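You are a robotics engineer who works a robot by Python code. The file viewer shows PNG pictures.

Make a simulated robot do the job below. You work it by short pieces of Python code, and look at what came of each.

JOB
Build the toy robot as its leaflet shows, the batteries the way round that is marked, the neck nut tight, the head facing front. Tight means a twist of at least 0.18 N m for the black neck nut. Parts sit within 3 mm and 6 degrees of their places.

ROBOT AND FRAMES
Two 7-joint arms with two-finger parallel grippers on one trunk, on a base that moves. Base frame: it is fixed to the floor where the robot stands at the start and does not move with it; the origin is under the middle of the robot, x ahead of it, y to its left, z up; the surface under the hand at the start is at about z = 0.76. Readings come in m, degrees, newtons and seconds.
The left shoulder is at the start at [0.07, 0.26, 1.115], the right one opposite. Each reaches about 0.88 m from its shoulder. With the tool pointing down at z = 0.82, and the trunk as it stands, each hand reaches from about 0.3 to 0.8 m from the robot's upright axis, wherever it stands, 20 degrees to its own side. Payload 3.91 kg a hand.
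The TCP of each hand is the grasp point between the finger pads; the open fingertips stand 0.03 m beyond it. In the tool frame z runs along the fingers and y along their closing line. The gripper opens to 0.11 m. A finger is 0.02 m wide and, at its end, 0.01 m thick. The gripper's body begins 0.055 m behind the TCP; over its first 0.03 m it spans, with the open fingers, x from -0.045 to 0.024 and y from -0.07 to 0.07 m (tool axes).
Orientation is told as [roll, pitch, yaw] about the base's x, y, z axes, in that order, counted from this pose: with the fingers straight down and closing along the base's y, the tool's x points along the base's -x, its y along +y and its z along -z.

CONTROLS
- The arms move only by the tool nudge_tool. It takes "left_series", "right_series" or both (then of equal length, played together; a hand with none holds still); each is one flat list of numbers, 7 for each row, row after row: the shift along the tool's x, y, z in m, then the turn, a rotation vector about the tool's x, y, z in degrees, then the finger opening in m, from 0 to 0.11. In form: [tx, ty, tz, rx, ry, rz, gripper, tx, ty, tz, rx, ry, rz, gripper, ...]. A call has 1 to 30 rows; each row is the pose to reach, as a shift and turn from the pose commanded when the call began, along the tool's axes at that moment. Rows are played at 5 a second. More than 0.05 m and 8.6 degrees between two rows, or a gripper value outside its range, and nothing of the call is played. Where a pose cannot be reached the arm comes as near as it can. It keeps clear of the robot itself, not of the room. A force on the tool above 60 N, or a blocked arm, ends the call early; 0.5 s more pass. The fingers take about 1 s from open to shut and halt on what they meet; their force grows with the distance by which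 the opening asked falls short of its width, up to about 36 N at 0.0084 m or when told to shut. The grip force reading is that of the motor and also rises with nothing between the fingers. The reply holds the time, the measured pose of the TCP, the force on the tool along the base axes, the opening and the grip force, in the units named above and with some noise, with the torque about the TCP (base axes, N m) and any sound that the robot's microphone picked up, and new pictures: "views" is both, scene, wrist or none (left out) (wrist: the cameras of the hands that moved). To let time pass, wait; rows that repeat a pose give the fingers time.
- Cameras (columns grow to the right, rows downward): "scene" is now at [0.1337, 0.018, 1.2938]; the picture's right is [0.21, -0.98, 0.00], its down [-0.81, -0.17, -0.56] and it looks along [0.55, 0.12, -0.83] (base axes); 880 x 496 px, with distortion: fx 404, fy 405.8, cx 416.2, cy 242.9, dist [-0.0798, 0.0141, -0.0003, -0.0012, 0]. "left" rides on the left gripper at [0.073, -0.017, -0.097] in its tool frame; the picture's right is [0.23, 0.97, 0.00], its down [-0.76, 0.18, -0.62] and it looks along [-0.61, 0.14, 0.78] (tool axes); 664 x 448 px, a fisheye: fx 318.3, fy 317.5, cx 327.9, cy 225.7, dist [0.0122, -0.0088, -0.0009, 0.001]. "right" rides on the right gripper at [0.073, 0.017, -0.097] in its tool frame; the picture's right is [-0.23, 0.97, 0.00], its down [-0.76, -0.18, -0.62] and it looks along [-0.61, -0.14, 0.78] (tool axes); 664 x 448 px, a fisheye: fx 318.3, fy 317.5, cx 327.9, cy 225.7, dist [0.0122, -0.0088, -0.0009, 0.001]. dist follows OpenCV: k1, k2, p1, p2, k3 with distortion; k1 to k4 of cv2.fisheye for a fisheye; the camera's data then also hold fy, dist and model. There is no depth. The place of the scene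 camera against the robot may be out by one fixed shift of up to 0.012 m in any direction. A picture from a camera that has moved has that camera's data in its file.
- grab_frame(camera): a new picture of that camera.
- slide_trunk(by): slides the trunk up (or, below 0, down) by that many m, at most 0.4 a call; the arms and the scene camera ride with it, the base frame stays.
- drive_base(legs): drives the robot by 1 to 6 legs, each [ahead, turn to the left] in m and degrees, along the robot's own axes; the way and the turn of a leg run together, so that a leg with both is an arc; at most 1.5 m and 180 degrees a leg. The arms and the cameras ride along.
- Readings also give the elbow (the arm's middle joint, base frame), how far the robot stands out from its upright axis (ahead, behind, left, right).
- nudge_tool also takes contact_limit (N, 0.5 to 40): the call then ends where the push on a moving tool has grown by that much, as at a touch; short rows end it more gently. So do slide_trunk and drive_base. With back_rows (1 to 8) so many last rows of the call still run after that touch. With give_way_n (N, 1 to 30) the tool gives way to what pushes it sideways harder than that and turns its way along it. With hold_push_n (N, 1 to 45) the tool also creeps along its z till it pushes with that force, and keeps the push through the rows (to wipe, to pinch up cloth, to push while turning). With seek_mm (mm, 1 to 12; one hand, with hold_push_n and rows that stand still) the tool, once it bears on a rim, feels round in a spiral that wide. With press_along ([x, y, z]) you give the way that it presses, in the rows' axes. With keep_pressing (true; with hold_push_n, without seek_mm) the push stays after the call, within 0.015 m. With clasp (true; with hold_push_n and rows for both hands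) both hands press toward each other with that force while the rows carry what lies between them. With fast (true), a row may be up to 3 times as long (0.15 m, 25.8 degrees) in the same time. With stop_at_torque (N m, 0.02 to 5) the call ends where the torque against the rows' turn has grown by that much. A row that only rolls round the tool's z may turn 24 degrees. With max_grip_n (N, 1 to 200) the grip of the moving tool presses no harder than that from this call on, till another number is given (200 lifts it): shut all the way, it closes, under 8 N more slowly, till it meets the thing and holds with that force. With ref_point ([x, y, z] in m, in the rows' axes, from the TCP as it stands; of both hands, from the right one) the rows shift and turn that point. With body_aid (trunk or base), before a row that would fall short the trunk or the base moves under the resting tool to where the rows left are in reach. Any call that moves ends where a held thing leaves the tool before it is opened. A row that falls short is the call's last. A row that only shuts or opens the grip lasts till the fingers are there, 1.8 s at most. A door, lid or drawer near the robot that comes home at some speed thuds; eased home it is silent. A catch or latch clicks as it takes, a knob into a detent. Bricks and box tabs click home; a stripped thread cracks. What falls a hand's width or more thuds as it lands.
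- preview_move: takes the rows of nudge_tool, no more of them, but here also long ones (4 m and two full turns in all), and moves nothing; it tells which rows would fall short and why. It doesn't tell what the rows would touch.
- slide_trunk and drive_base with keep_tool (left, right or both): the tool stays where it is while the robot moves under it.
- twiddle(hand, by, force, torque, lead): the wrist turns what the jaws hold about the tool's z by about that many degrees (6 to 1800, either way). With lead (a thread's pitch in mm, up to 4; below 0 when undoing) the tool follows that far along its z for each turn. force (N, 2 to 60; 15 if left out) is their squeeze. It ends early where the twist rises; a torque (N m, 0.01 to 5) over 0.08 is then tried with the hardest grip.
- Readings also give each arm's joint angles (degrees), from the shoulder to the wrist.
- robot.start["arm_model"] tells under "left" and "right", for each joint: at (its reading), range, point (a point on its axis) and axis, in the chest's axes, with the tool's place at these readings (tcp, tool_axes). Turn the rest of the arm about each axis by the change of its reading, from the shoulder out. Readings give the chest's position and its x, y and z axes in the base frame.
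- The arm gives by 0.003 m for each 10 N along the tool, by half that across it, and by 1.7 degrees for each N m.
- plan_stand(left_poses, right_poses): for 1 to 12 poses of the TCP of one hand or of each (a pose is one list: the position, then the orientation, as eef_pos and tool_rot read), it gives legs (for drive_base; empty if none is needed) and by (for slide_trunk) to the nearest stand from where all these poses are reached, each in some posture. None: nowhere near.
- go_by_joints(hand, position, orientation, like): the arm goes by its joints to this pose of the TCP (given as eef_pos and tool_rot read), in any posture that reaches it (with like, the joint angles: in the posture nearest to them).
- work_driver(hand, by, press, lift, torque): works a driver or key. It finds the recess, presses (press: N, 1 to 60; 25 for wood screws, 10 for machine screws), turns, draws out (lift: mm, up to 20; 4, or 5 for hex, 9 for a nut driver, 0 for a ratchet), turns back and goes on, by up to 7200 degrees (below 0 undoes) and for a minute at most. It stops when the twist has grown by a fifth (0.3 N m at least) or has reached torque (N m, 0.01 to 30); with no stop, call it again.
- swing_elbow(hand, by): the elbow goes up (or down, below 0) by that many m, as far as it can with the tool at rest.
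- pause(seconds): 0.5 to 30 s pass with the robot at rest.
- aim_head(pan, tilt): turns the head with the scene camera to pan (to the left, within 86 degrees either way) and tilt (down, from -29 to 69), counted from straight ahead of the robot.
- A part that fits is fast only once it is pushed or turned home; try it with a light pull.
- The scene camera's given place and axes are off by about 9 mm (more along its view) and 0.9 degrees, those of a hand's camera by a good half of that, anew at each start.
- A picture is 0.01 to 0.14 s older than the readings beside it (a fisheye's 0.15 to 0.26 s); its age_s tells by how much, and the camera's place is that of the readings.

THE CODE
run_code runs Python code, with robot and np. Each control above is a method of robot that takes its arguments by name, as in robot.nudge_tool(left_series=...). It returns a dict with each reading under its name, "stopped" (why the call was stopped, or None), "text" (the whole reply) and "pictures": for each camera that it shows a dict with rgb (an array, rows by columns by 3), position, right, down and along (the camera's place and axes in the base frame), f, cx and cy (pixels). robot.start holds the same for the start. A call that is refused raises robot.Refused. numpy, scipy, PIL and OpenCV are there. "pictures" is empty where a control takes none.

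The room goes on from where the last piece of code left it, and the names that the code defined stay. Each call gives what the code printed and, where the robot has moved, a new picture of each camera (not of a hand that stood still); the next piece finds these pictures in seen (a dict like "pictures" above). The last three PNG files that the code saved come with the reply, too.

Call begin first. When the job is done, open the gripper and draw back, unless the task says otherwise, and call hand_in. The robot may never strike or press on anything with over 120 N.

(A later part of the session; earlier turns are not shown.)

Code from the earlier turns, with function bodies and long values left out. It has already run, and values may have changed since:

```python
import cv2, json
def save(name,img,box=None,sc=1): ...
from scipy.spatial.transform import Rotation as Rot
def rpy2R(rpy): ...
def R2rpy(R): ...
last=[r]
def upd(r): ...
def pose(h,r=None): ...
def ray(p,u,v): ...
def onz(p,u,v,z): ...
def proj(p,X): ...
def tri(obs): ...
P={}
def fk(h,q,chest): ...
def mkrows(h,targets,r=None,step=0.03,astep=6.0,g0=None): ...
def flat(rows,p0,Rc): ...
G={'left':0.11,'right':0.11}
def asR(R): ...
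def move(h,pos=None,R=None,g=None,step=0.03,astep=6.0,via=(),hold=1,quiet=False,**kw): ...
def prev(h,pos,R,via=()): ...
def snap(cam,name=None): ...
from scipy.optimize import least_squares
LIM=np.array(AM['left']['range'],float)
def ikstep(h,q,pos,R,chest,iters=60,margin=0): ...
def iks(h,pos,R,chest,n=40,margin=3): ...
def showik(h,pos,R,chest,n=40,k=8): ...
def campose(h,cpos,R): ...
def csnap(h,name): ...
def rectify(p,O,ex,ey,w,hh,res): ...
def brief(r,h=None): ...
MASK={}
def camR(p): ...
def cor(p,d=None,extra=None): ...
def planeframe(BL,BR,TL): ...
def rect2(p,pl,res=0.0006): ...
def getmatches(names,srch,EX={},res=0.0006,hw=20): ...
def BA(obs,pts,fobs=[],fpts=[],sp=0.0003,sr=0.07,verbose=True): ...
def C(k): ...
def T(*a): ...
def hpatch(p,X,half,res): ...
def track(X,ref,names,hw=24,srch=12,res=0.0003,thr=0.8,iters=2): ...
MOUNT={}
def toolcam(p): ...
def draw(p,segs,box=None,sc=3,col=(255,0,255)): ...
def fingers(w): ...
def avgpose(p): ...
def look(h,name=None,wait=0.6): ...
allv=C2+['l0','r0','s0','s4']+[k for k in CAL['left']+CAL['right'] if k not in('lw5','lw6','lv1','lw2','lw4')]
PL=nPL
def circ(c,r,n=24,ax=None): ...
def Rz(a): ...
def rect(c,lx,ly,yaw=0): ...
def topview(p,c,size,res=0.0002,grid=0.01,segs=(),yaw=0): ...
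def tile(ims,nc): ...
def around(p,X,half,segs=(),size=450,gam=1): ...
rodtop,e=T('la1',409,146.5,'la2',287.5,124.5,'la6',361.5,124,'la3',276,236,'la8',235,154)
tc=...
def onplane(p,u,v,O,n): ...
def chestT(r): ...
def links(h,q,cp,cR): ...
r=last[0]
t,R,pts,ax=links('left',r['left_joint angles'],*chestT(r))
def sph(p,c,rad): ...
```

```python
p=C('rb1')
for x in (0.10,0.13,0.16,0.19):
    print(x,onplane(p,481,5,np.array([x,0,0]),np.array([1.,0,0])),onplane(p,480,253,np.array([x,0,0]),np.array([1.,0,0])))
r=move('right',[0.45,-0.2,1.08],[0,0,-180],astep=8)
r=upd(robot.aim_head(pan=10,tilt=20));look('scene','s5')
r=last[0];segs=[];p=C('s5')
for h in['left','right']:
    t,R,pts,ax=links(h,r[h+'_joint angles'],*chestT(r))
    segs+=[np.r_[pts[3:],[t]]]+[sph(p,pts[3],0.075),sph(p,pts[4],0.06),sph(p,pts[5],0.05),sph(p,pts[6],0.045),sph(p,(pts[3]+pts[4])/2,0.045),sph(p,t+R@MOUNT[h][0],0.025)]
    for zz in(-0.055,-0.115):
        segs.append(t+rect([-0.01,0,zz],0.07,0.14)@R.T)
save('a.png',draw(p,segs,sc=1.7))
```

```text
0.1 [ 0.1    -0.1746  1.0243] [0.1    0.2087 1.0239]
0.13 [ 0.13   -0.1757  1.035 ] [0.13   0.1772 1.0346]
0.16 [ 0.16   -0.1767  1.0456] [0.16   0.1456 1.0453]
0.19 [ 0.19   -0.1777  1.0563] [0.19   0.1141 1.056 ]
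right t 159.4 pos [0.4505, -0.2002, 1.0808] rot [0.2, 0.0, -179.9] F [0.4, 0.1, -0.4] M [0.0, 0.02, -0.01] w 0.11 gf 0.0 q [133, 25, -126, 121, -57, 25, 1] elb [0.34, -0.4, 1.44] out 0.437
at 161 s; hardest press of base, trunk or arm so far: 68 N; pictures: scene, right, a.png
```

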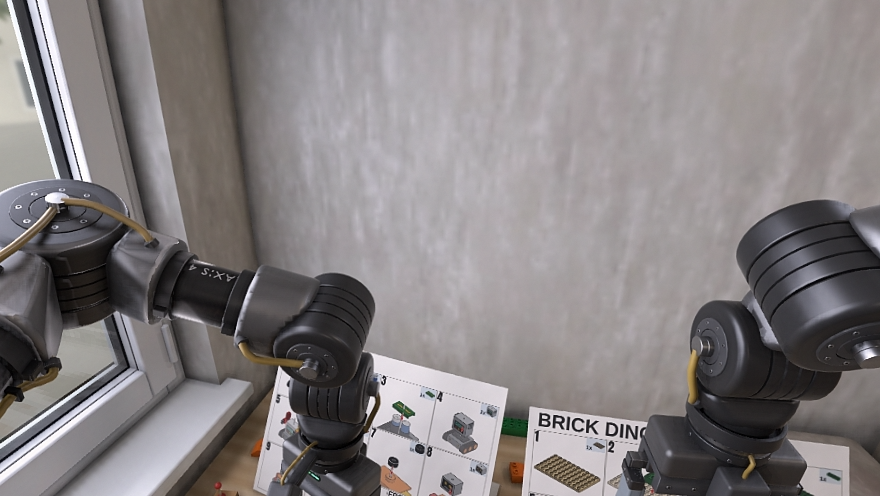

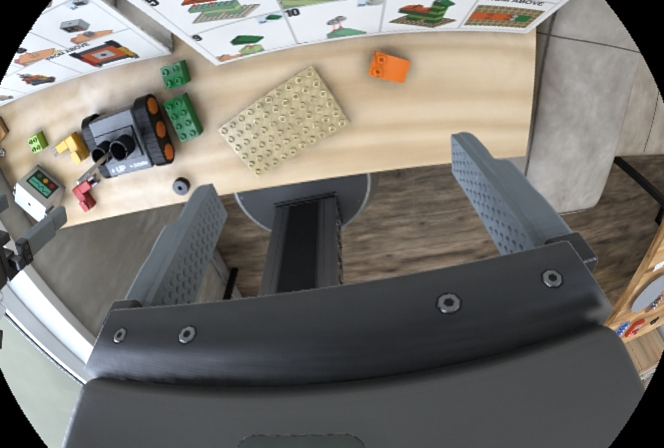

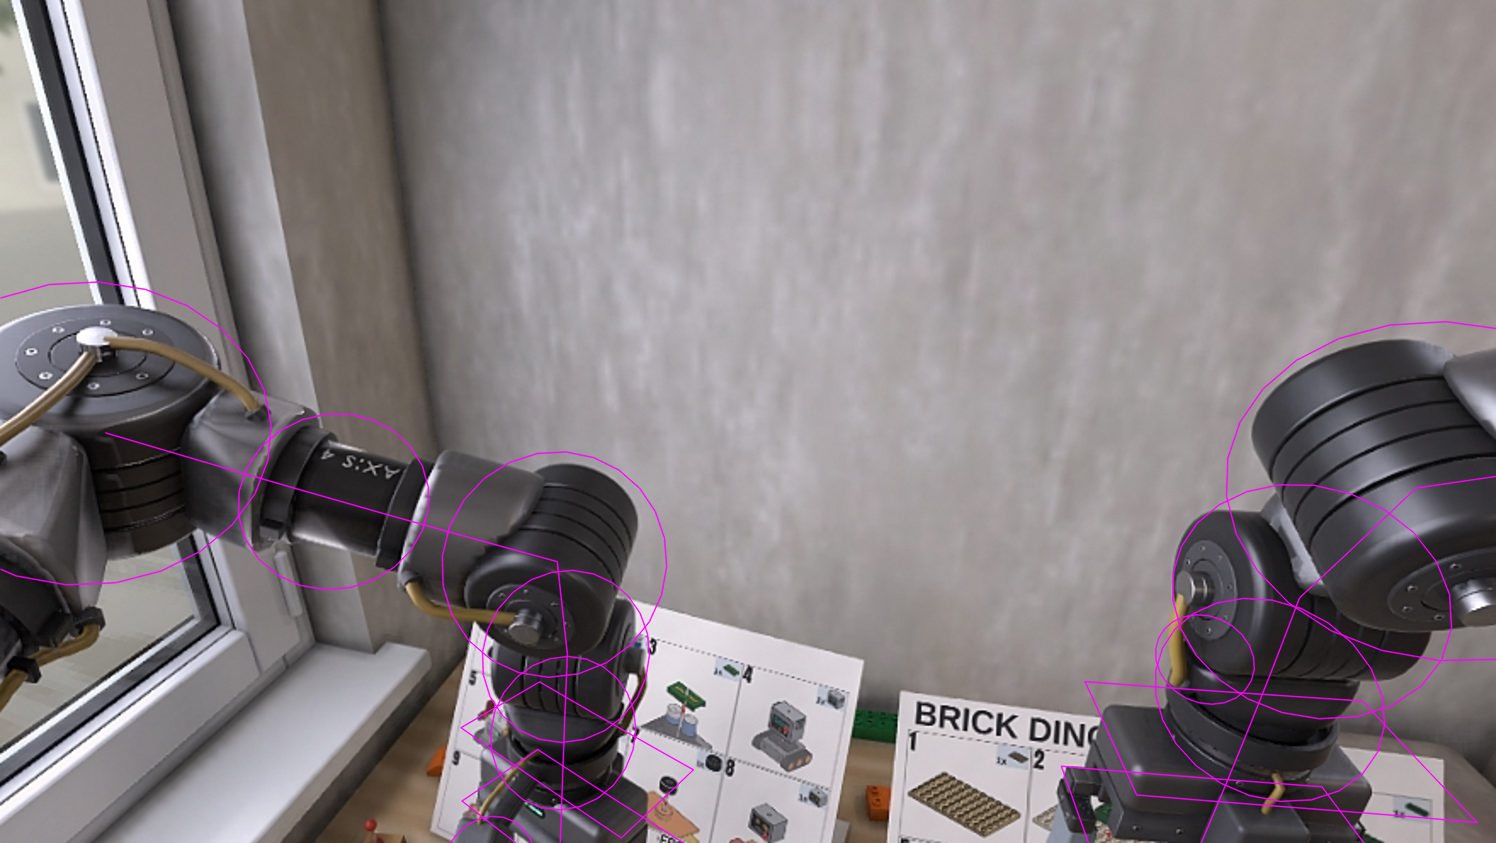

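```python
RY=-3.8;QR=Rz(RY)   # room axes
def room(X): return np.array(X)@QR
print('table',room([0.333,0.54,0]),room([0.928,0.5,0]),room([0.863,-0.523,0]),room([0.267,-0.48,0]),'contact',room([0.33,0.59,0]))
for k,uv in [('s5',[(224,0),(257,262)]),('l1',[(395,228),(403,262)]),('s1',[(262,95),(283,150)])]:
    for u,v in uv: print(k,room(onplane(C(k),u,v,QR@np.array([0,0.61,0]),QR[:,1])))
LEAF=[np.array([[0.6228,0.4005,0.76],[0.531,-0.004,0.76],[0.6796,-0.040,1.028],[0.7735,0.369,1.028]]),np.array([[0.4905,-0.0588,0.76],[0.461,-0.49,0.76],[0.6157,-0.4866,1.028],[0.6436,-0.0708,1.028]])]
FOOT=[0.195,0.2]
def leafd(X,i):
    A,B,Cc,Dd=LEAF[i];e=(B-A)/np.linalg.norm(B-A);L=np.linalg.norm(B-A);f=np.cross([0,0,1],e)  # f points to the wall
    a=(X-A)@e;b=(X-A)@f;z=X[:,2]-0.76
    top=np.array([(Dd-A)@f,0.268]);poly=np.array([[0,0],top,top+[0.004,0],[0.125,0.19],[FOOT[i],0.01],[FOOT[i],0]])
    Q=np.stack([b,z],1);dm=np.full(len(X),9.)
    for u,v in zip(poly,np.roll(poly,-1,0)):
        tt=np.clip((Q-u)@(v-u)/((v-u)@(v-u)),0,1);dm=np.minimum(dm,np.linalg.norm(Q-u-tt[:,None]*(v-u),axis=1))
    ins=np.array([cv2.pointPolygonTest(poly.astype(np.float32),(float(q[0]),float(q[1])),False)>0 for q in Q])
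    dm[ins]=0
    return np.hypot(dm,np.maximum(0,np.maximum(-a,a-L)))
XW=0.905;YW=0.605
def handsph(h,t,R,w=0.11):
    L=[]
    for y in(-0.047,-0.016,0.016,0.047):
        for x in(-0.025,0.003):
            for z in(-0.075,-0.1): L.append([x,y,z,0.027])
    for sgn in(-1,1):
        for z in(0.02,0.0,-0.02,-0.04): L.append([0,sgn*(w/2+0.006),z,0.013])
        L.append([0,sgn*(w/2+0.006),-0.062,0.016])
    L.append([*MOUNT[h][0]+[0.004,0,-0.006],0.026]);L.append([0.045,MOUNT[h][0][1]/2,-0.125,0.02])
    L=np.array(L);return t+L[:,:3]@R.T,L[:,3]
def armsph(h,q,cp,cR,w=0.11):
    t,R,pts,ax=links(h,q,cp,cR);X=[];rad=[];nm=[]
    for f in(0.25,0.5,0.75): X.append(pts[1]+f*(pts[3]-pts[1]));rad.append(0.062);nm.append('upper')
    X.append(pts[3]);rad.append(0.08);nm.append('elbow')
    for f,rr in((0.3,0.052),(0.45,0.04),(0.6,0.04),(0.75,0.048)): X.append(pts[3]+f*(pts[4]-pts[3]));rad.append(rr);nm.append('fore')
    X+=[pts[4],pts[5],pts[6]];rad+=[0.057,0.052,0.042];nm+=['w5','w6','flange']
    a,b=handsph(h,t,R,w);return np.r_[X,a],np.r_[rad,b],nm+['hand']*(len(b)-2)+['cam']*2
def clear(h,q,cp,cR,w=0.11):
    X,rad,nm=armsph(h,q,cp,cR,w);Y=room(X)
    ds={'back':XW-Y[:,0],'left':YW-Y[:,1],'toyleaf':leafd(X,0),'dinoleaf':leafd(X,1),
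        'sill':np.hypot(np.maximum(0,0.54-Y[:,1]),np.maximum(0,Y[:,2]-0.87))+np.maximum(0,Y[:,0]-0.81)}
    out=sorted([(float((d-rad).min()),k,nm[int((d-rad).argmin())]) for k,d in ds.items()])
    return out
def fmt(c,n=3): return ' '.join('%s/%s %.0f'%(k,p,d*1000) for d,k,p in c[:n])
def family(h,pos,R,cp,cR,q0=None,sgn=-1,q3s=range(80,148,8)):
    """postures of the elbow-out branch by joint 3"""
    pl=cR.T@(np.array(pos,float)-cp);Rl=cR.T@asR(R);out=[]
    o=[a for a in iks(h,pl,Rl,np.zeros(3),n=12,margin=1) if np.sign(a[1][2])==sgn and abs(a[1][2])>60]
    if not o: return out
    for q3 in q3s:
        sv=LIM[2].copy();LIM[2]=[sgn*q3-1e-3,sgn*q3+1e-3]
        q=min(o,key=lambda a:abs(abs(a[1][2])-q3))[1].copy();q[2]=sgn*q3
        q,ok=ikstep(h,q,pl,Rl,np.zeros(3));LIM[2]=sv
        if ok: out.append(q)
    return out
def scan(h,pos,R,stands,w=0.06):
    for bx,by,hd,cz in stands:
        cp=np.array([bx,by,cz]);cR=Rz(hd);fam=family(h,pos,R,cp,cR,q3s=(105,120,132,145))
        print((bx,by,hd,cz),'' if fam else 'none')
        for q in fam: print('    ',q.round(0),fmt(clear(h,q,cp,cR,w)))
scan('right',[0.775,-0.29,0.80],[0,0,-170],[(0.2,-0.1,0,1.2),(0.25,-0.1,0,1.2),(0.25,-0.1,0,1.3)])
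scan('left',[0.873,0.407,0.792],[0,0,-100],[(0.25,-0.1,0,1.15),(0.3,-0.1,0,1.15),(0.3,-0.1,0,1.22),(0.3,-0.05,0,1.22),(0.3,0,0,1.22)])
scan('left',[0.867,0.243,0.80],[0,0,-190],[(0.25,-0.1,0,1.15),(0.3,-0.1,0,1.15),(0.3,-0.1,0,1.25)])
```

```text
table [0.2965 0.5609 0.    ] [0.8928 0.5604 0.    ] [ 0.8958 -0.4647  0.    ] [ 0.2982 -0.4612  0.    ] contact [0.2902 0.6106 0.    ]
s5 [0.9596 0.61   1.6268]
s5 [0.9499 0.61   1.0608]
l1 [0.941  0.61   0.6868]
l1 [0.9443 0.61   0.819 ]
s1 [0.9361 0.61   1.0057]
s1 [0.9529 0.61   0.8222]
(0.2, -0.1, 0, 1.2) 
     [  82.   20. -105.   75.  -71.   -2.  -44.] back/cam 7 dinoleaf/elbow 36 toyleaf/hand 188
     [  89.   17. -120.   78.  -60.    5.  -38.] back/cam 7 dinoleaf/elbow 72 toyleaf/hand 188
     [  94.   14. -132.   80.  -50.   11.  -31.] back/cam 7 dinoleaf/hand 72 toyleaf/hand 188
     [  99.    9. -145.   82.  -37.   15.  -24.] back/cam 7 dinoleaf/w5 71 toyleaf/hand 188
(0.25, -0.1, 0, 1.2) 
     [  82.   24. -105.   90.  -72.   -7.  -34.] back/cam 7 dinoleaf/elbow 47 toyleaf/hand 188
     [  90.   21. -120.   92.  -60.   -1.  -29.] back/cam 7 dinoleaf/hand 73 toyleaf/hand 188
     [  96.   17. -132.   93.  -49.    3.  -25.] back/cam 7 dinoleaf/hand 73 toyleaf/hand 188
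     [ 101.   11. -145.   95.  -37.    7.  -19.] back/cam 7 dinoleaf/hand 72 toyleaf/hand 188
(0.25, -0.1, 0, 1.3) none
(0.25, -0.1, 0, 1.15) 
     [  84.   34. -105.   31.  -76.   13.  -11.] back/hand -13 toyleaf/fore 10 sill/cam 25
     [  88.   35. -120.   39.  -68.   22.   -0.] back/hand -13 toyleaf/fore 8 sill/cam 25
     [  92.   34. -132.   45.  -59.   29.    8.] back/hand -13 toyleaf/fore 6 sill/cam 25
     [  96.   33. -145.   51.  -48.   34.   19.] back/hand -13 toyleaf/fore 4 sill/cam 25
(0.3, -0.1, 0, 1.15) 
     [  86.   47. -105.   61.  -73.    6.    5.] back/hand -13 toyleaf/hand 23 sill/cam 25
     [  92.   46. -120.   64.  -65.   13.   11.] back/hand -13 toyleaf/fore 22 sill/cam 25
     [  97.   44. -132.   67.  -57.   19.   16.] back/hand -13 toyleaf/fore 21 sill/cam 25
     [ 102.   41. -145.   70.  -47.   23.   23.] back/hand -13 toyleaf/fore 21 sill/cam 25
(0.3, -0.1, 0, 1.22) 
     [  78.   44. -105.   53.  -66.    7.    2.] back/hand -13 toyleaf/hand 23 sill/cam 25
     [  83.   43. -120.   57.  -58.   14.    9.] back/hand -13 toyleaf/hand 23 sill/cam 25
     [  88.   41. -132.   59.  -50.   19.   16.] back/hand -13 toyleaf/hand 23 sill/cam 25
     [  92.   39. -145.   62.  -40.   23.   24.] back/hand -13 toyleaf/hand 23 sill/cam 25
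(0.3, -0.05, 0, 1.22) 
     [  78.   43. -105.   62.  -66.    3.   11.] back/hand -13 toyleaf/hand 23 sill/cam 25
     [  85.   41. -120.   65.  -57.   10.   17.] back/hand -13 toyleaf/hand 23 sill/cam 25
     [  89.   39. -132.   67.  -50.   15.   23.] back/hand -13 toyleaf/hand 23 sill/cam 25
     [  93.   36. -145.   69.  -40.   19.   31.] back/hand -13 toyleaf/hand 23 sill/cam 25
(0.3, 0, 0, 1.22) 
     [  79.   40. -105.   68.  -66.    0.   19.] back/hand -13 left/elbow 1 toyleaf/hand 23
     [  85.   38. -120.   70.  -58.    7.   25.] back/hand -13 left/elbow 7 toyleaf/hand 23
     [  90.   36. -132.   72.  -49.   12.   31.] back/hand -13 left/elbow 17 toyleaf/hand 23
     [  95.   32. -145.   74.  -39.   16.   38.] back/hand -13 toyleaf/hand 23 sill/cam 25
(0.25, -0.1, 0, 1.15) 
     [  87.   31. -105.   64.  -74.    5.  -66.] back/cam -49 toyleaf/fore 28 left/elbow 150
     [  94.   30. -120.   68.  -65.   13.  -60.] back/cam -49 toyleaf/fore 33 left/elbow 157
     [  98.   28. -132.   71.  -55.   19.  -54.] back/cam -49 toyleaf/fore 34 left/elbow 167
     [ 103.   24. -145.   74.  -44.   24.  -46.] back/cam -49 toyleaf/fore 36 sill/hand 183
(0.3, -0.1, 0, 1.15) 
     [  88.   39. -105.   82.  -74.    1.  -56.] back/cam -49 toyleaf/fore 32 left/elbow 107
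     [  95.   37. -120.   85.  -64.    7.  -52.] back/cam -49 toyleaf/fore 40 left/elbow 116
     [ 101.   34. -132.   86.  -55.   11.  -47.] back/cam -49 toyleaf/fore 44 left/elbow 129
     [ 106.   29. -145.   88.  -43.   15.  -42.] back/cam -49 toyleaf/fore 48 left/elbow 150
(0.3, -0.1, 0, 1.25) 
     [  77.   35. -105.   71.  -65.   -3.  -63.] back/cam -49 toyleaf/fore 44 left/elbow 128
     [  83.   33. -120.   74.  -56.    3.  -57.] back/cam -49 toyleaf/fore 49 left/elbow 136
     [  88.   30. -132.   76.  -48.    8.  -51.] back/cam -49 toyleaf/fore 53 left/elbow 148
     [  93.   26. -145.   78.  -37.   12.  -44.] back/cam -49 toyleaf/w5 53 left/elbow 167
at 161 s; hardest press of base, trunk or arm so far: 68 N; pictures: none, as the robot has not moved
```

```python
XW=0.94
CMD={}
def rebase(h=None):
    for hh in([h] if h else ['left','right']): CMD[hh]=pose(hh)
rebase()
def simclear(h,rows,r=None,dq3=(0,14)):
    r=r or last[0];cp,cR=chestT(r);q=np.array(r[h+'_joint angles'],float);worst=(9,'','',0);okall=True
    idx=sorted(set(list(range(0,len(rows),2))+[len(rows)-1]))
    for i in idx:
        p,R,g=rows[i];pl=cR.T@(p-cp);Rl=cR.T@R
        q,ok=ikstep(h,q,pl,Rl,np.zeros(3));okall&=ok
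        for d in dq3:
            q2=q
            if d:
                if i<2: continue
                q3=np.sign(q[2])*min(abs(q[2]),max(abs(q[2])-d*2,122-d));sv=LIM[2].copy();LIM[2]=[q3-1e-3,q3+1e-3]
                q2=q.copy();q2[2]=q3;q2,ok2=ikstep(h,q2,pl,Rl,np.zeros(3),iters=15);LIM[2]=sv
                if not ok2: continue
            c=clear(h,q2,cp,cR,max(g,r[h+'_grip_width'] if i<5 else 0))[0]
            if c[0]<worst[0]: worst=(*c,i)
    return worst,okall
def move(h,pos=None,R=None,g=None,step=0.03,astep=6.0,via=(),hold=1,quiet=False,minc=0.012,d=None,**kw):
    p0,Rc=CMD[h]
    if g is None: g=G[h]
    pos=p0 if pos is None else np.array(pos,float);R=Rc if R is None else asR(R)
    if d is not None: pos=pos+np.array(d,float)
    rows=[];pp,Rp=p0,Rc
    for p,Rn in [(np.array(a,float),asR(b)) for a,b in via]+[(pos,R)]:
        rv=Rot.from_matrix(Rp.T@Rn).as_rotvec()
        n=max(1,int(np.ceil(max(np.linalg.norm(p-pp)/step,np.degrees(np.linalg.norm(rv))/astep)-1e-6)))
        rows+=[(pp+(p-pp)*i/n,Rp@Rot.from_rotvec(rv*i/n).as_matrix(),g) for i in range(1,n+1)];pp,Rp=p,Rn
    big=np.linalg.norm(pos-p0)>0.03 or Rot.from_matrix(Rc.T@R).magnitude()>0.15
    if minc is not None:
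        w,ok=simclear(h,rows)
        if w[0]<minc: raise RuntimeError('clearance %s'%(w,))
        if not quiet and (w[0]<0.04 or not ok): print('  (pred clearance %.0f mm %s/%s, ik %s)'%(w[0]*1000,w[1],w[2],ok))
    G[h]=g
    rows+=[rows[-1]]*hold
    special=any(k in kw for k in('hold_push_n','give_way_n','seek_mm','body_aid'))
    while rows:
        ch,rows=rows[:30],rows[30:]
        r=upd(robot.nudge_tool(**{h+'_series':flat(ch,*CMD[h])},**kw))
        CMD[h]=(ch[-1][0],ch[-1][1])
        if r['stopped'] or special or 'out of reach' in r['text']:
            rebase(h)
            if r['stopped'] or 'out of reach' in r['text']: quiet=False;break
    else:
        pm,Rm=pose(h)
        if big and np.linalg.norm(r[h+'_ft_force'])<3 and np.linalg.norm(pm-CMD[h][0])<0.003:
            CMD[h]=(0.7*CMD[h][0]+0.3*pm,Rot.from_matrix([CMD[h][1],Rm]).mean([0.75,0.25]).as_matrix())
    if not quiet: brief(r,h)
    if 'leant' in r['text']: raise RuntimeError(r['text'])
    return r
def trunk(z):
    r=upd(robot.slide_trunk(by=float(z-last[0]['chest position'][2])));r=upd(robot.pause(seconds=0.5));rebase();return r
def drive(legs,**kw):
    r=upd(robot.drive_base(legs=[[float(a),float(b)] for a,b in legs],**kw));st=r['stopped']
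    print(r['robot x, y, heading'],r['chest position'],st,[l for l in r['text'].split('\n')[-3:]])
    r=upd(robot.pause(seconds=0.6));rebase();return st
scan('left',[0.4275,0.38,0.83],[0,0,-150],[(0,-0.07,0,1.2),(-0.05,-0.07,0,1.2),(-0.1,-0.07,0,1.2),(-0.05,-0.1,0,1.2)],w=0.1)
scan('left',[0.4275,0.38,0.95],[0,0,-150],[(0,-0.07,0,1.2),(-0.05,-0.07,0,1.2),(-0.1,-0.07,0,1.2)],w=0.1)
scan('left',[0.589,0.44,0.81],[0,0,-90],[(0,-0.07,0,1.15),(0.05,-0.07,0,1.15)],w=0.04)
scan('left',[0.444,0.116,0.9],[0,0,-90],[(0,-0.07,0,1.2),(-0.05,-0.07,0,1.2)],w=0.04)
```

```text
(0, -0.07, 0, 1.2) 
     [  84.   65. -105.  107.  -71.   -8.  -18.] left/elbow -10 sill/hand 71 toyleaf/hand 143
     [  94.   63. -120.  108.  -64.   -6.  -17.] left/elbow -6 sill/hand 71 toyleaf/hand 143
     [ 102.   60. -132.  109.  -58.   -4.  -15.] left/elbow 0 sill/hand 71 toyleaf/hand 143
     [ 109.   56. -145.  109.  -50.   -2.  -13.] left/elbow 12 sill/hand 71 toyleaf/hand 143
(-0.05, -0.07, 0, 1.2) 
     [  85.   59. -105.   96.  -71.   -4.  -23.] left/elbow 13 sill/hand 71 toyleaf/hand 143
     [  94.   57. -120.   97.  -63.   -1.  -20.] left/elbow 18 sill/hand 71 toyleaf/hand 143
     [ 101.   54. -132.   98.  -56.    2.  -18.] left/elbow 26 sill/hand 71 toyleaf/hand 143
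     [ 107.   50. -145.   99.  -47.    5.  -14.] left/elbow 40 sill/hand 71 toyleaf/hand 143
(-0.1, -0.07, 0, 1.2) 
     [  86.   52. -105.   83.  -71.   -1.  -28.] left/elbow 41 sill/hand 71 toyleaf/hand 143
     [  93.   50. -120.   85.  -63.    4.  -24.] left/elbow 47 sill/hand 71 toyleaf/hand 143
     [  99.   48. -132.   87.  -55.    8.  -21.] left/elbow 56 sill/hand 71 toyleaf/hand 143
     [ 105.   44. -145.   88.  -46.   12.  -16.] left/elbow 71 sill/hand 71 toyleaf/hand 143
(-0.05, -0.1, 0, 1.2) 
     [  85.   61. -105.   93.  -71.   -3.  -28.] left/elbow 35 sill/hand 71 toyleaf/hand 143
     [  94.   59. -120.   94.  -64.    0.  -26.] left/elbow 39 sill/hand 71 toyleaf/hand 143
     [ 101.   57. -132.   95.  -57.    3.  -23.] left/elbow 46 sill/hand 71 toyleaf/hand 143
     [ 107.   53. -145.   96.  -48.    6.  -19.] left/elbow 59 sill/hand 71 toyleaf/hand 143
(0, -0.07, 0, 1.2) 
     [ 114.   65. -120.  115.  -78.    5.  -12.] left/elbow -12 sill/hand 92 toyleaf/hand 200
     [ 122.   63. -132.  116.  -72.    7.  -11.] left/elbow -5 sill/hand 92 toyleaf/hand 200
     [ 129.   59. -145.  116.  -64.    8.  -10.] left/elbow 6 sill/hand 92 toyleaf/hand 200
(-0.05, -0.07, 0, 1.2) 
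     [ 112.   59. -120.  104.  -76.    8.  -17.] left/elbow 12 sill/hand 92 toyleaf/hand 200
     [ 119.   56. -132.  105.  -69.   11.  -15.] left/elbow 20 sill/hand 92 toyleaf/hand 200
     [ 125.   52. -145.  106.  -60.   13.  -13.] left/elbow 34 sill/hand 92 toyleaf/hand 200
(-0.1, -0.07, 0, 1.2) 
     [ 101.   54. -105.   89.  -84.    6.  -25.] left/elbow 34 sill/hand 92 toyleaf/hand 200
     [ 109.   52. -120.   91.  -75.   11.  -22.] left/elbow 40 sill/hand 92 toyleaf/hand 200
     [ 115.   49. -132.   93.  -67.   15.  -20.] left/elbow 49 sill/hand 92 toyleaf/hand 200
     [ 121.   45. -145.   94.  -57.   19.  -16.] left/elbow 65 sill/hand 92 toyleaf/hand 200
(0, -0.07, 0, 1.15) 
     [  88.   45. -105.   55.  -75.    8.   11.] sill/cam 18 left/cam 25 toyleaf/hand 30
     [  93.   44. -120.   59.  -67.   16.   18.] sill/cam 17 left/cam 25 toyleaf/hand 30
     [  98.   42. -132.   62.  -59.   22.   24.] sill/cam 17 left/cam 25 toyleaf/hand 30
     [ 102.   40. -145.   65.  -49.   27.   31.] sill/cam 17 left/cam 25 toyleaf/hand 30
(0.05, -0.07, 0, 1.15) 
     [  89.   54. -105.   74.  -74.    4.   20.] sill/cam 17 left/elbow 22 toyleaf/hand 30
     [  96.   53. -120.   76.  -67.   10.   24.] sill/cam 17 left/cam 25 toyleaf/hand 30
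     [ 102.   50. -132.   78.  -59.   14.   29.] sill/cam 17 left/cam 25 toyleaf/hand 30
     [ 107.   47. -145.   80.  -50.   18.   34.] sill/cam 17 left/cam 25 toyleaf/hand 30
(0, -0.07, 0, 1.2) 
     [  95.   28. -105.  119.  -77.   -2.   90.] toyleaf/hand 121 left/elbow 156 dinoleaf/hand 162
     [ 104.   25. -120.  119.  -63.    0.   91.] toyleaf/hand 121 dinoleaf/hand 162 left/elbow 175
     [ 111.   20. -132.  120.  -51.    2.   93.] toyleaf/hand 121 dinoleaf/hand 162 left/elbow 200
     [ 118.   13. -145.  121.  -36.    3.   95.] toyleaf/hand 121 dinoleaf/hand 162 left/elbow 241
(-0.05, -0.07, 0, 1.2) 
     [  95.   26. -105.  106.  -76.    1.   79.] toyleaf/hand 121 dinoleaf/hand 162 left/elbow 169
     [ 104.   23. -120.  108.  -63.    5.   82.] toyleaf/hand 121 dinoleaf/hand 162 left/elbow 186
     [ 110.   19. -132.  109.  -51.    8.   85.] toyleaf/hand 121 dinoleaf/hand 162 left/elbow 210
     [ 116.   13. -145.  110.  -37.   10.   89.] toyleaf/hand 121 dinoleaf/hand 162 left/elbow 247
at 161 s; hardest press of base, trunk or arm so far: 68 N; pictures: none, as the robot has not moved
```

```python
def rel(p):
    cp,cR=chestT(last[0]);return cp+cR@np.array(p,float)
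def relR(rpy): return chestT(last[0])[1]@rpy2R(rpy)
move('left',rel([0.39,0.12,-0.08]),relR([0,0,-90]),astep=8)
move('right',rel([0.41,-0.18,-0.08]),relR([0,0,-180]),astep=8)
trunk(1.30)
r=upd(robot.aim_head(pan=0,tilt=50))
def goto(x,y,hd,**kw):
    bx,by,bh=last[0]['robot x, y, heading'];d=np.hypot(x-bx,y-by);a=np.degrees(np.arctan2(y-by,x-bx))
    if abs((a-bh+180)%360-180)>90: a=(a+360)%360-180;d=-d
    legs=[[0,a-bh],[d,0],[0,hd-a]]
    legs=[l for l in legs if abs(l[0])>0.003 or abs(l[1])>0.7];print(legs)
    return drive(legs,**kw)
print(last[0]['robot x, y, heading'])
drive([[0,-24],[0.19,0],[0,21]])
```

```text
left t 163.8 pos [0.3896, 0.1159, 1.1352] rot [-0.1, 0.2, -90.6] F [0.4, -0.2, 0.8] M [-0.02, 0.01, 0.01] w 0.1097 gf 0.1 q [132, 19, -104, 126, -66, 33, 109] elb [0.35, 0.35, 1.45] out 0.427
right t 165.0 pos [0.4077, -0.1827, 1.1314] rot [0.2, 0.1, 179.6] F [-1.0, 0.1, -0.4] M [0.0, 0.01, 0.0] w 0.11 gf 0.1 q [140, 25, -119, 127, -58, 32, 10] elb [0.31, -0.4, 1.47] out 0.427
[-0.0009, 0.0019, -0.3]
[0.1699, -0.0729, -3.6] [0.169, -0.0755, 1.3019] None ['head pan, tilt: [-0.1, 50.0]', 'hardest press of base, trunk or arm so far: 68 N', 'stops so far: 1']
at 174 s; hardest press of base, trunk or arm so far: 68 N; pictures: scene, right, left
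```

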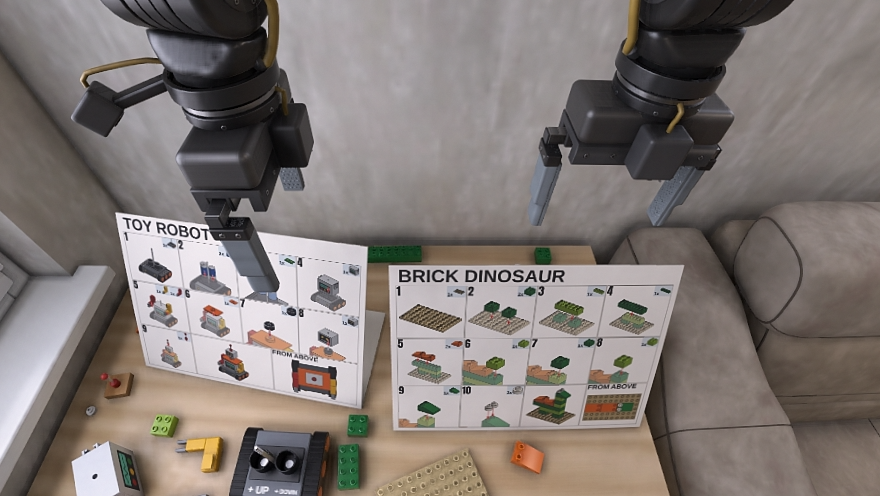

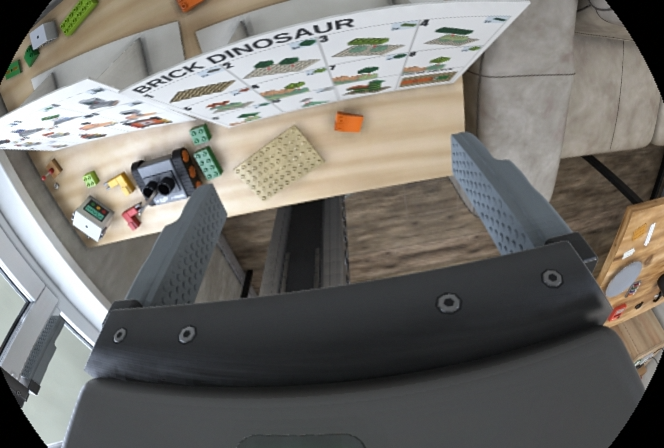

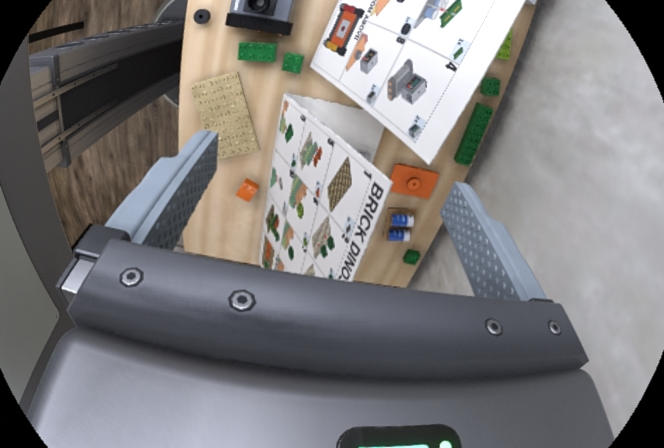

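```python
drive([[0.07,0]],contact_limit=15)
REF=[]
for pl in PL:
    RR=[rect2(C(k),pl) for k in allv if k[0]!='s']
    gs=np.stack([np.where(cv2.erode(m.astype(np.uint8),np.ones((45,45),np.uint8),borderValue=0)>0,g,9) for a,m,g in RR]);best=gs.argmin(0);L=[]
    for i,(a,m,g) in enumerate(RR):
        mm=((best==i)&(gs[i]<9)).astype(np.uint8)
        if mm.sum()==0: continue
        cs=cv2.goodFeaturesToTrack(a,40,0.1,24,mask=mm,blockSize=15)
        if cs is None: continue
        for x,y in cs[:,0].astype(int):
            Tm=a[y-20:y+21,x-20:x+21]
            if Tm.std()>15: L.append((x,y,Tm))
    REF.append(L)
def locate(p,srch=25,only=(0,1)):
    c=cor(p);Xs=[];U=[]
    for ip in only:
        pl,L=PL[ip],REF[ip]
        I,m,g=rect2(c,pl);m=cv2.erode(m.astype(np.uint8),np.ones((45,45),np.uint8),borderValue=0)>0
        for x,y,Tm in L:
            if not m[y,x]: continue
            x0,y0=max(0,x-20-srch),max(0,y-20-srch);S=cv2.matchTemplate(I[y0:y+21+srch,x0:x+21+srch],Tm,cv2.TM_CCOEFF_NORMED)
            j,i=np.unravel_index(S.argmax(),S.shape)
            if S[j,i]<0.8 or j in(0,S.shape[0]-1) or i in(0,S.shape[1]-1): continue
            dx=0.5*(S[j,i-1]-S[j,i+1])/(S[j,i-1]-2*S[j,i]+S[j,i+1]);dy=0.5*(S[j-1,i]-S[j+1,i])/(S[j-1,i]-2*S[j,i]+S[j+1,i])
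            U.append(proj(c,pl[0]+pl[1]*(x0+i+20+dx)*0.0006+pl[2]*(y0+j+20+dy)*0.0006)[0]);Xs.append(pl[0]+pl[1]*x*0.0006+pl[2]*y*0.0006)
    if len(Xs)<5: print('too few',len(Xs));return
    Xs=np.array(Xs);U=np.array(U);c0=np.array([0.45,0.1,0.8])
    f=lambda x:(proj(c,(Xs-c0)@Rz(x[3]).T+c0+x[:3]*1e-3)-U).ravel()
    s_=least_squares(f,np.zeros(4),loss='soft_l1',f_scale=0.3)
    print(p['cam'],len(Xs),'world seems shifted by mm',s_.x[:3].round(1),'yaw',s_.x[3].round(2),'rms',np.median(np.abs(s_.fun)).round(2));return s_.x
for h in['scene','left','right']: locate(look(h))
```

```text
[0.2372, -0.0801, -3.3] [0.2367, -0.0795, 1.3009] None ['head pan, tilt: [-0.1, 50.0]', 'hardest press of base, trunk or arm so far: 68 N', 'stops so far: 1']
scene 49 world seems shifted by mm [0.5 1.  0.1] yaw -0.02 rms 0.06
left 9 world seems shifted by mm [-0.   0.1  0.6] yaw -0.08 rms 0.03
too few 0
at 178 s; hardest press of base, trunk or arm so far: 68 N; pictures: scene, right, left
```

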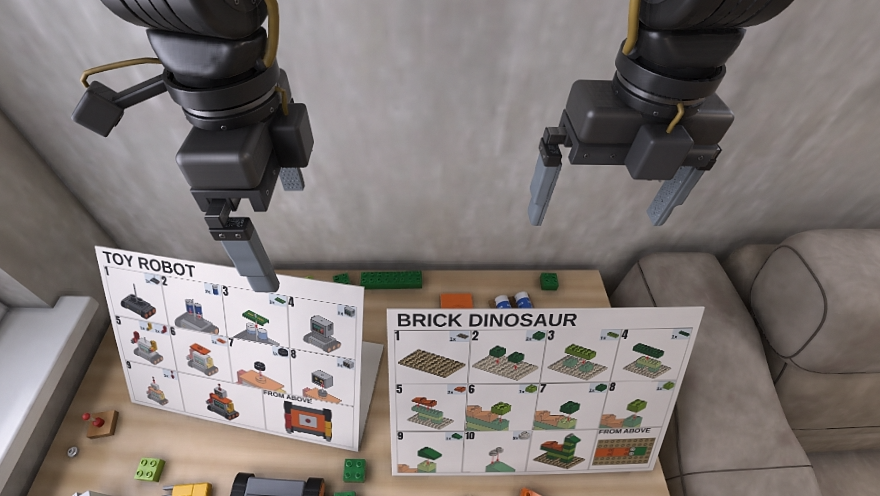

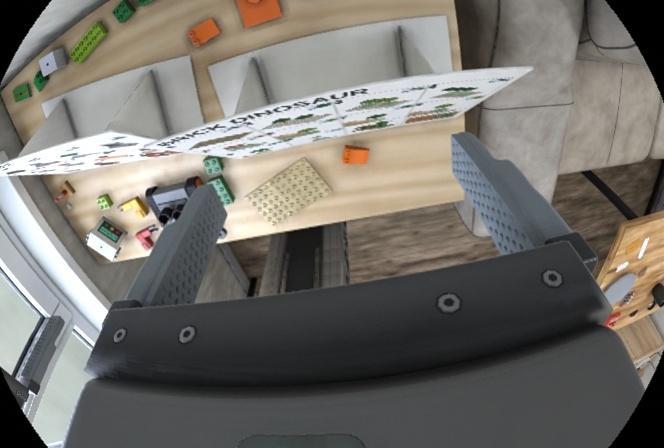

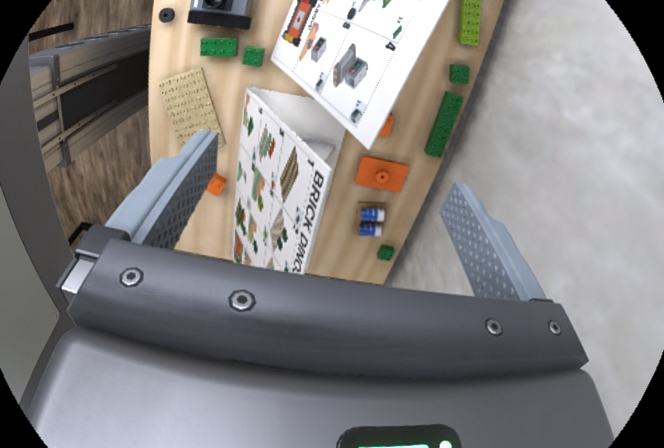

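```python
trunk(1.21)
move('right',[0.765,-0.26,1.11],[0,0,-180])
move('right',[0.765,-0.27,0.98],[0,0,-150]);look('right','b0')
move('right',[0.765,-0.30,0.89],[0,0,-180]);look('right','b1')
move('right',[0.765,-0.25,0.90],[0,0,-110],astep=8);look('right','b2')
save('a.png',P['b1']['rgb'],None,2);save('b.png',P['b2']['rgb'],None,2)
```

```text
right t 182.1 pos [0.7655, -0.2618, 1.1089] rot [-0.1, -0.1, -179.9] F [-0.5, 1.2, 0.2] M [0.0, -0.01, -0.01] w 0.11 gf 0.0 q [131, 13, -128, 97, -59, 36, -13] elb [0.58, -0.42, 1.44] out 0.426
right t 183.6 pos [0.7641, -0.2705, 0.9806] rot [0.2, 0.0, -150.4] F [0.6, 0.3, 0.2] M [0.0, 0.01, -0.02] w 0.11 gf 0.1 q [115, 16, -126, 99, -59, 19, -42] elb [0.63, -0.44, 1.35] out 0.427
right t 186.0 pos [0.7648, -0.3023, 0.8903] rot [0.1, 0.0, -179.9] F [-0.2, -0.7, -0.3] M [0.0, -0.01, 0.03] w 0.11 gf 0.1 q [103, 20, -126, 96, -58, 9, -18] elb [0.64, -0.47, 1.27] out 0.427
right t 189.0 pos [0.7638, -0.2495, 0.9002] rot [0.0, 0.1, -109.9] F [-0.2, 0.1, -0.2] M [0.0, -0.02, -0.01] w 0.11 gf 0.1 q [105, 13, -126, 95, -56, 11, -82] elb [0.66, -0.42, 1.29] out 0.426
at 190 s; hardest press of base, trunk or arm so far: 68 N; pictures: scene, right, left, a.png, b.png
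```

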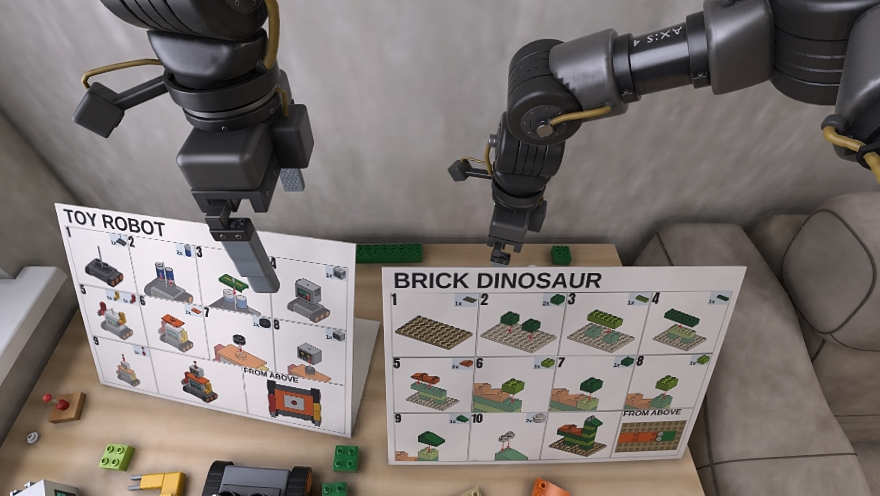

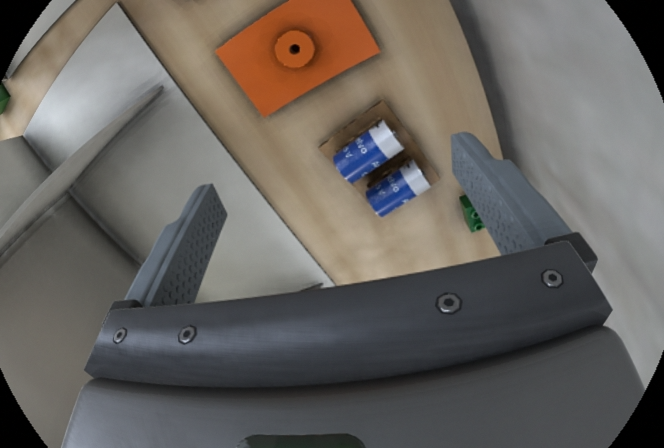

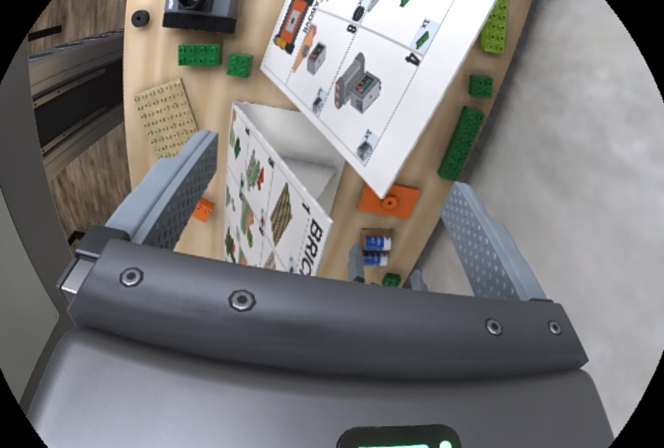

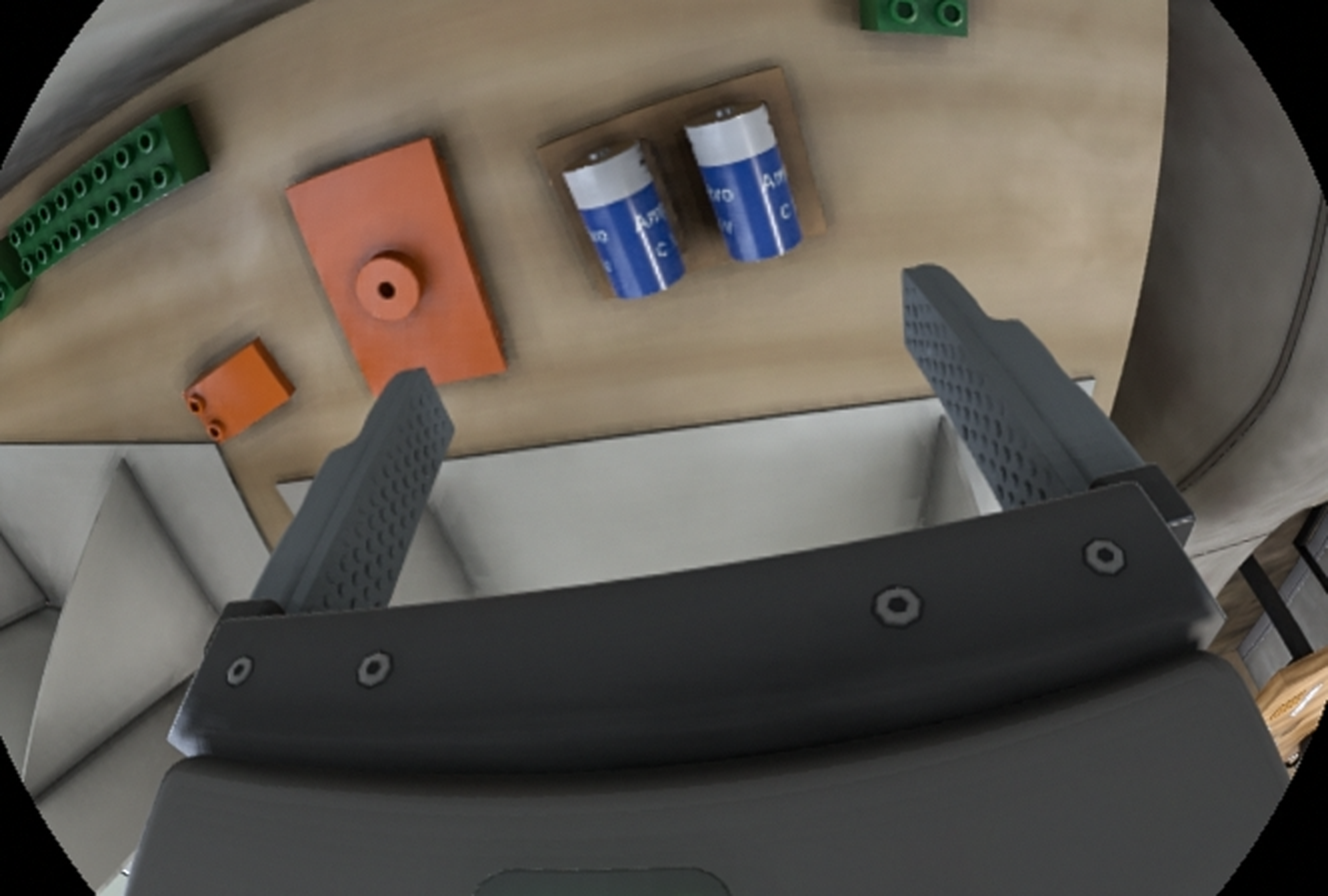

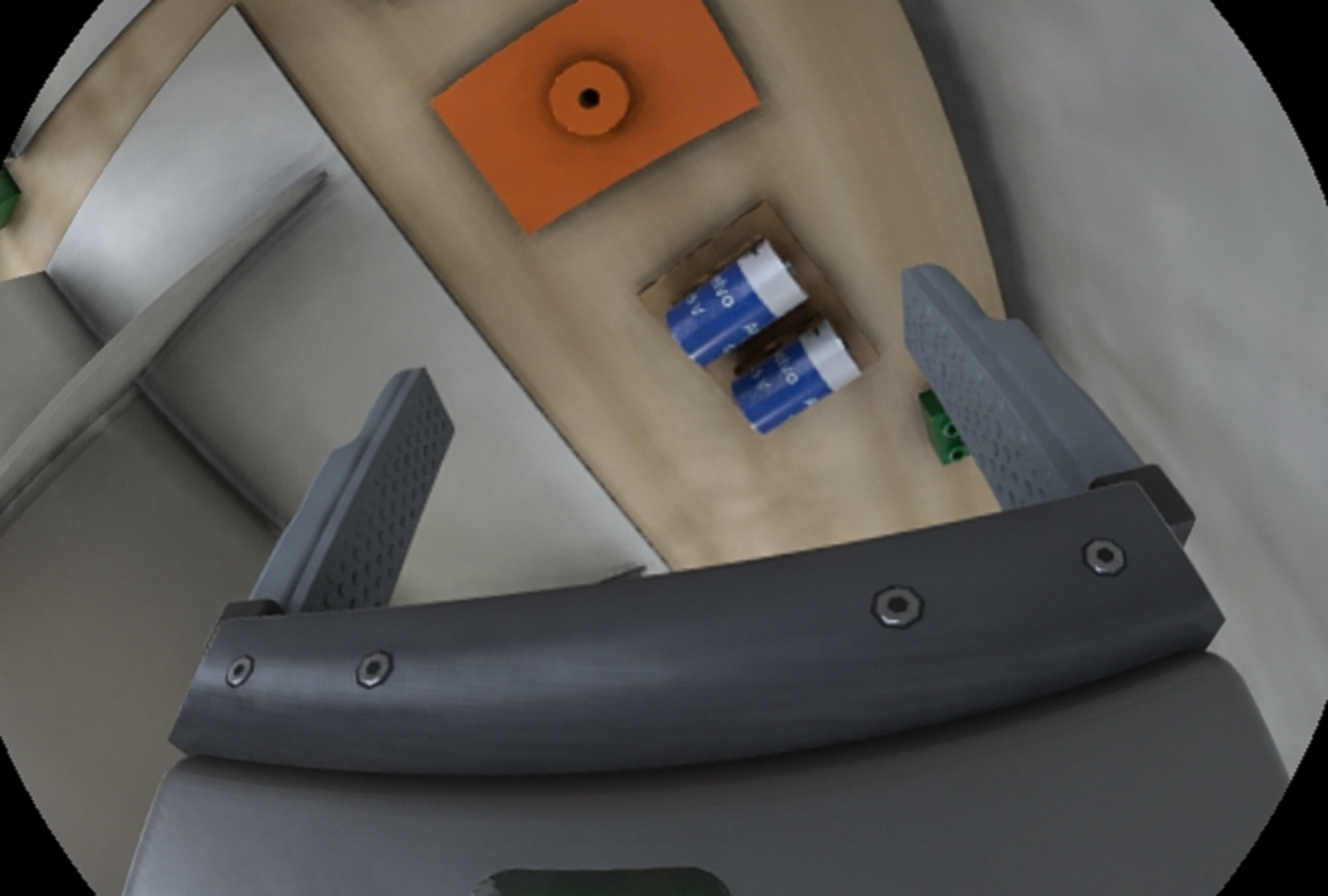

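```python
from scipy.ndimage import map_coordinates
def edgefit(model,x0,cams,sig=None,srch=(5,3,2,1.5),verbose=True,gam=0.7,minmag=4,usemask=True):
    """model(x,cam)-> list of polylines (n x 3). Fits x so that they lie on picture edges."""
    x=np.array(x0,float);x0=x.copy();sig=np.ones(len(x))*1e9 if sig is None else np.array(sig,float)
    ims=[cv2.GaussianBlur((255*(c['rgb']/255.)**gam).astype(np.float32),(0,0),0.6) for c in cams]
    def uvs(x,c):
        L=model(x,c);U=[proj(c,l) for l in L]
        return np.concatenate([(u[1:]+u[:-1])/2 for u in U]),np.concatenate([u[1:]-u[:-1] for u in U])
    for sr in srch:
        tg=[]
        for c,im in zip(cams,ims):
            u,t=uvs(x,c);t=t/(np.linalg.norm(t,axis=1)[:,None]+1e-9);n=np.stack([-t[:,1],t[:,0]],1)
            ss=np.arange(-sr-0.75,sr+0.76,0.25);prof=0
            for k in(-1,0,1):
                Q=u[:,None]+ss[None,:,None]*n[:,None]+k*t[:,None]
                prof=prof+np.stack([map_coordinates(im[...,ch],[Q[...,1],Q[...,0]],order=1,mode='nearest') for ch in range(3)],-1)/3
            gr=np.linalg.norm(prof[:,4:]-prof[:,:-4],axis=2);s2=ss[2:-2]
            j=(gr*np.exp(-0.5*(s2/(sr*1.2))**2)).argmax(1);ii=np.arange(len(u));ok=(j>0)&(j<len(s2)-1)&(gr[ii,j]>minmag)
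            wgt=np.clip(gr-0.7*gr[ii,j][:,None],0,None)*(np.abs(s2[None]-s2[j][:,None])<1.3);off=(wgt*s2).sum(1)/(wgt.sum(1)+1e-9)
            ok&=(u[:,0]>2)&(u[:,1]>2)&(u[:,0]<im.shape[1]-3)&(u[:,1]<im.shape[0]-3)
            if usemask and c['cam']!='scene':
                mk=c.get('mask',MASK[c['cam']]);ok&=mk[np.clip(u[:,1],0,447).astype(int),np.clip(u[:,0],0,663).astype(int)]>0
            tg.append((u+off[:,None]*n,n,ok))
        f=lambda x:np.concatenate([((uvs(x,c)[0]-q)*n).sum(1)[ok] for c,(q,n,ok) in zip(cams,tg)]+[(x-x0)/sig])
        s_=least_squares(f,x,loss='cauchy',f_scale=0.5*max(1,sr/2),x_scale='jac');x=s_.x
    if verbose: print('fit',x.round(4),'n',len(s_.fun),'med px %.2f'%np.median(np.abs(s_.fun)))
    return x
def seg(a,b,n=8): return np.linspace(np.array(a,float),np.array(b,float),n+1)
def cylsil(c,a,r,L0,L1,cam,n=8,arcs=(True,True),t0=None,t1=None):
    c=np.array(c,float);a=np.array(a,float);a=a/np.linalg.norm(a);d=cam['position']-c;al=d@a;d=d-al*a;D=np.linalg.norm(d);e1=d/D;e2=np.cross(a,e1);th=np.arccos(min(r/D,0.999))
    t0=L0 if t0 is None else t0;t1=L1 if t1 is None else t1
    out=[seg(c+a*t0+r*(np.cos(s_)*e1+np.sin(s_)*e2),c+a*t1+r*(np.cos(s_)*e1+np.sin(s_)*e2),n) for s_ in(th,-th)]
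    for L,on in zip((L0,L1),arcs):
        if on:
            an=np.linspace(-th,th,9)*0.9;out.append(c+a*L+r*(np.cos(an)[:,None]*e1+np.sin(an)[:,None]*e2))
    return out
print('plate hole',T('b1',193.5,145,'b2',294.5,49))
print(T('b1',300,77,'b2',395,133),T('b1',362,56,'b2',419,170))
def mb(x,c): 
    a=Rz(x[3])[:,0];return cylsil(x[:3],a,x[4],-x[5]/2,x[5]/2,c)
cams=[C(k) for k in('b0','b1','b2')];BAT=[]
for c0 in([0.771,-0.285,0.776],[0.776,-0.326,0.776]):
    x=edgefit(mb,c0+[6,0.013,0.0485],cams,sig=[1,1,1,100,0.001,0.002]);BAT.append(x)
save('a.png',tile([around(c,[0.773,-0.305,0.776],75,mb(BAT[0],c)+mb(BAT[1],c),600) for c in cams],2))
```

```text
plate hole (array([ 0.7701, -0.1983,  0.7772]), [0.5, 0.5])
(array([ 0.7965, -0.2888,  0.7773]), [0.7, 0.7]) (array([ 0.7996, -0.3313,  0.7701]), [0.2, 0.2])
fit [ 0.7728 -0.2855  0.7851  3.9567  0.0108  0.0461] n 94 med px 0.57
fit [ 0.7774 -0.3268  0.7829  5.4059  0.0113  0.0467] n 95 med px 0.43
at 190 s; hardest press of base, trunk or arm so far: 68 N; pictures: a.png
```

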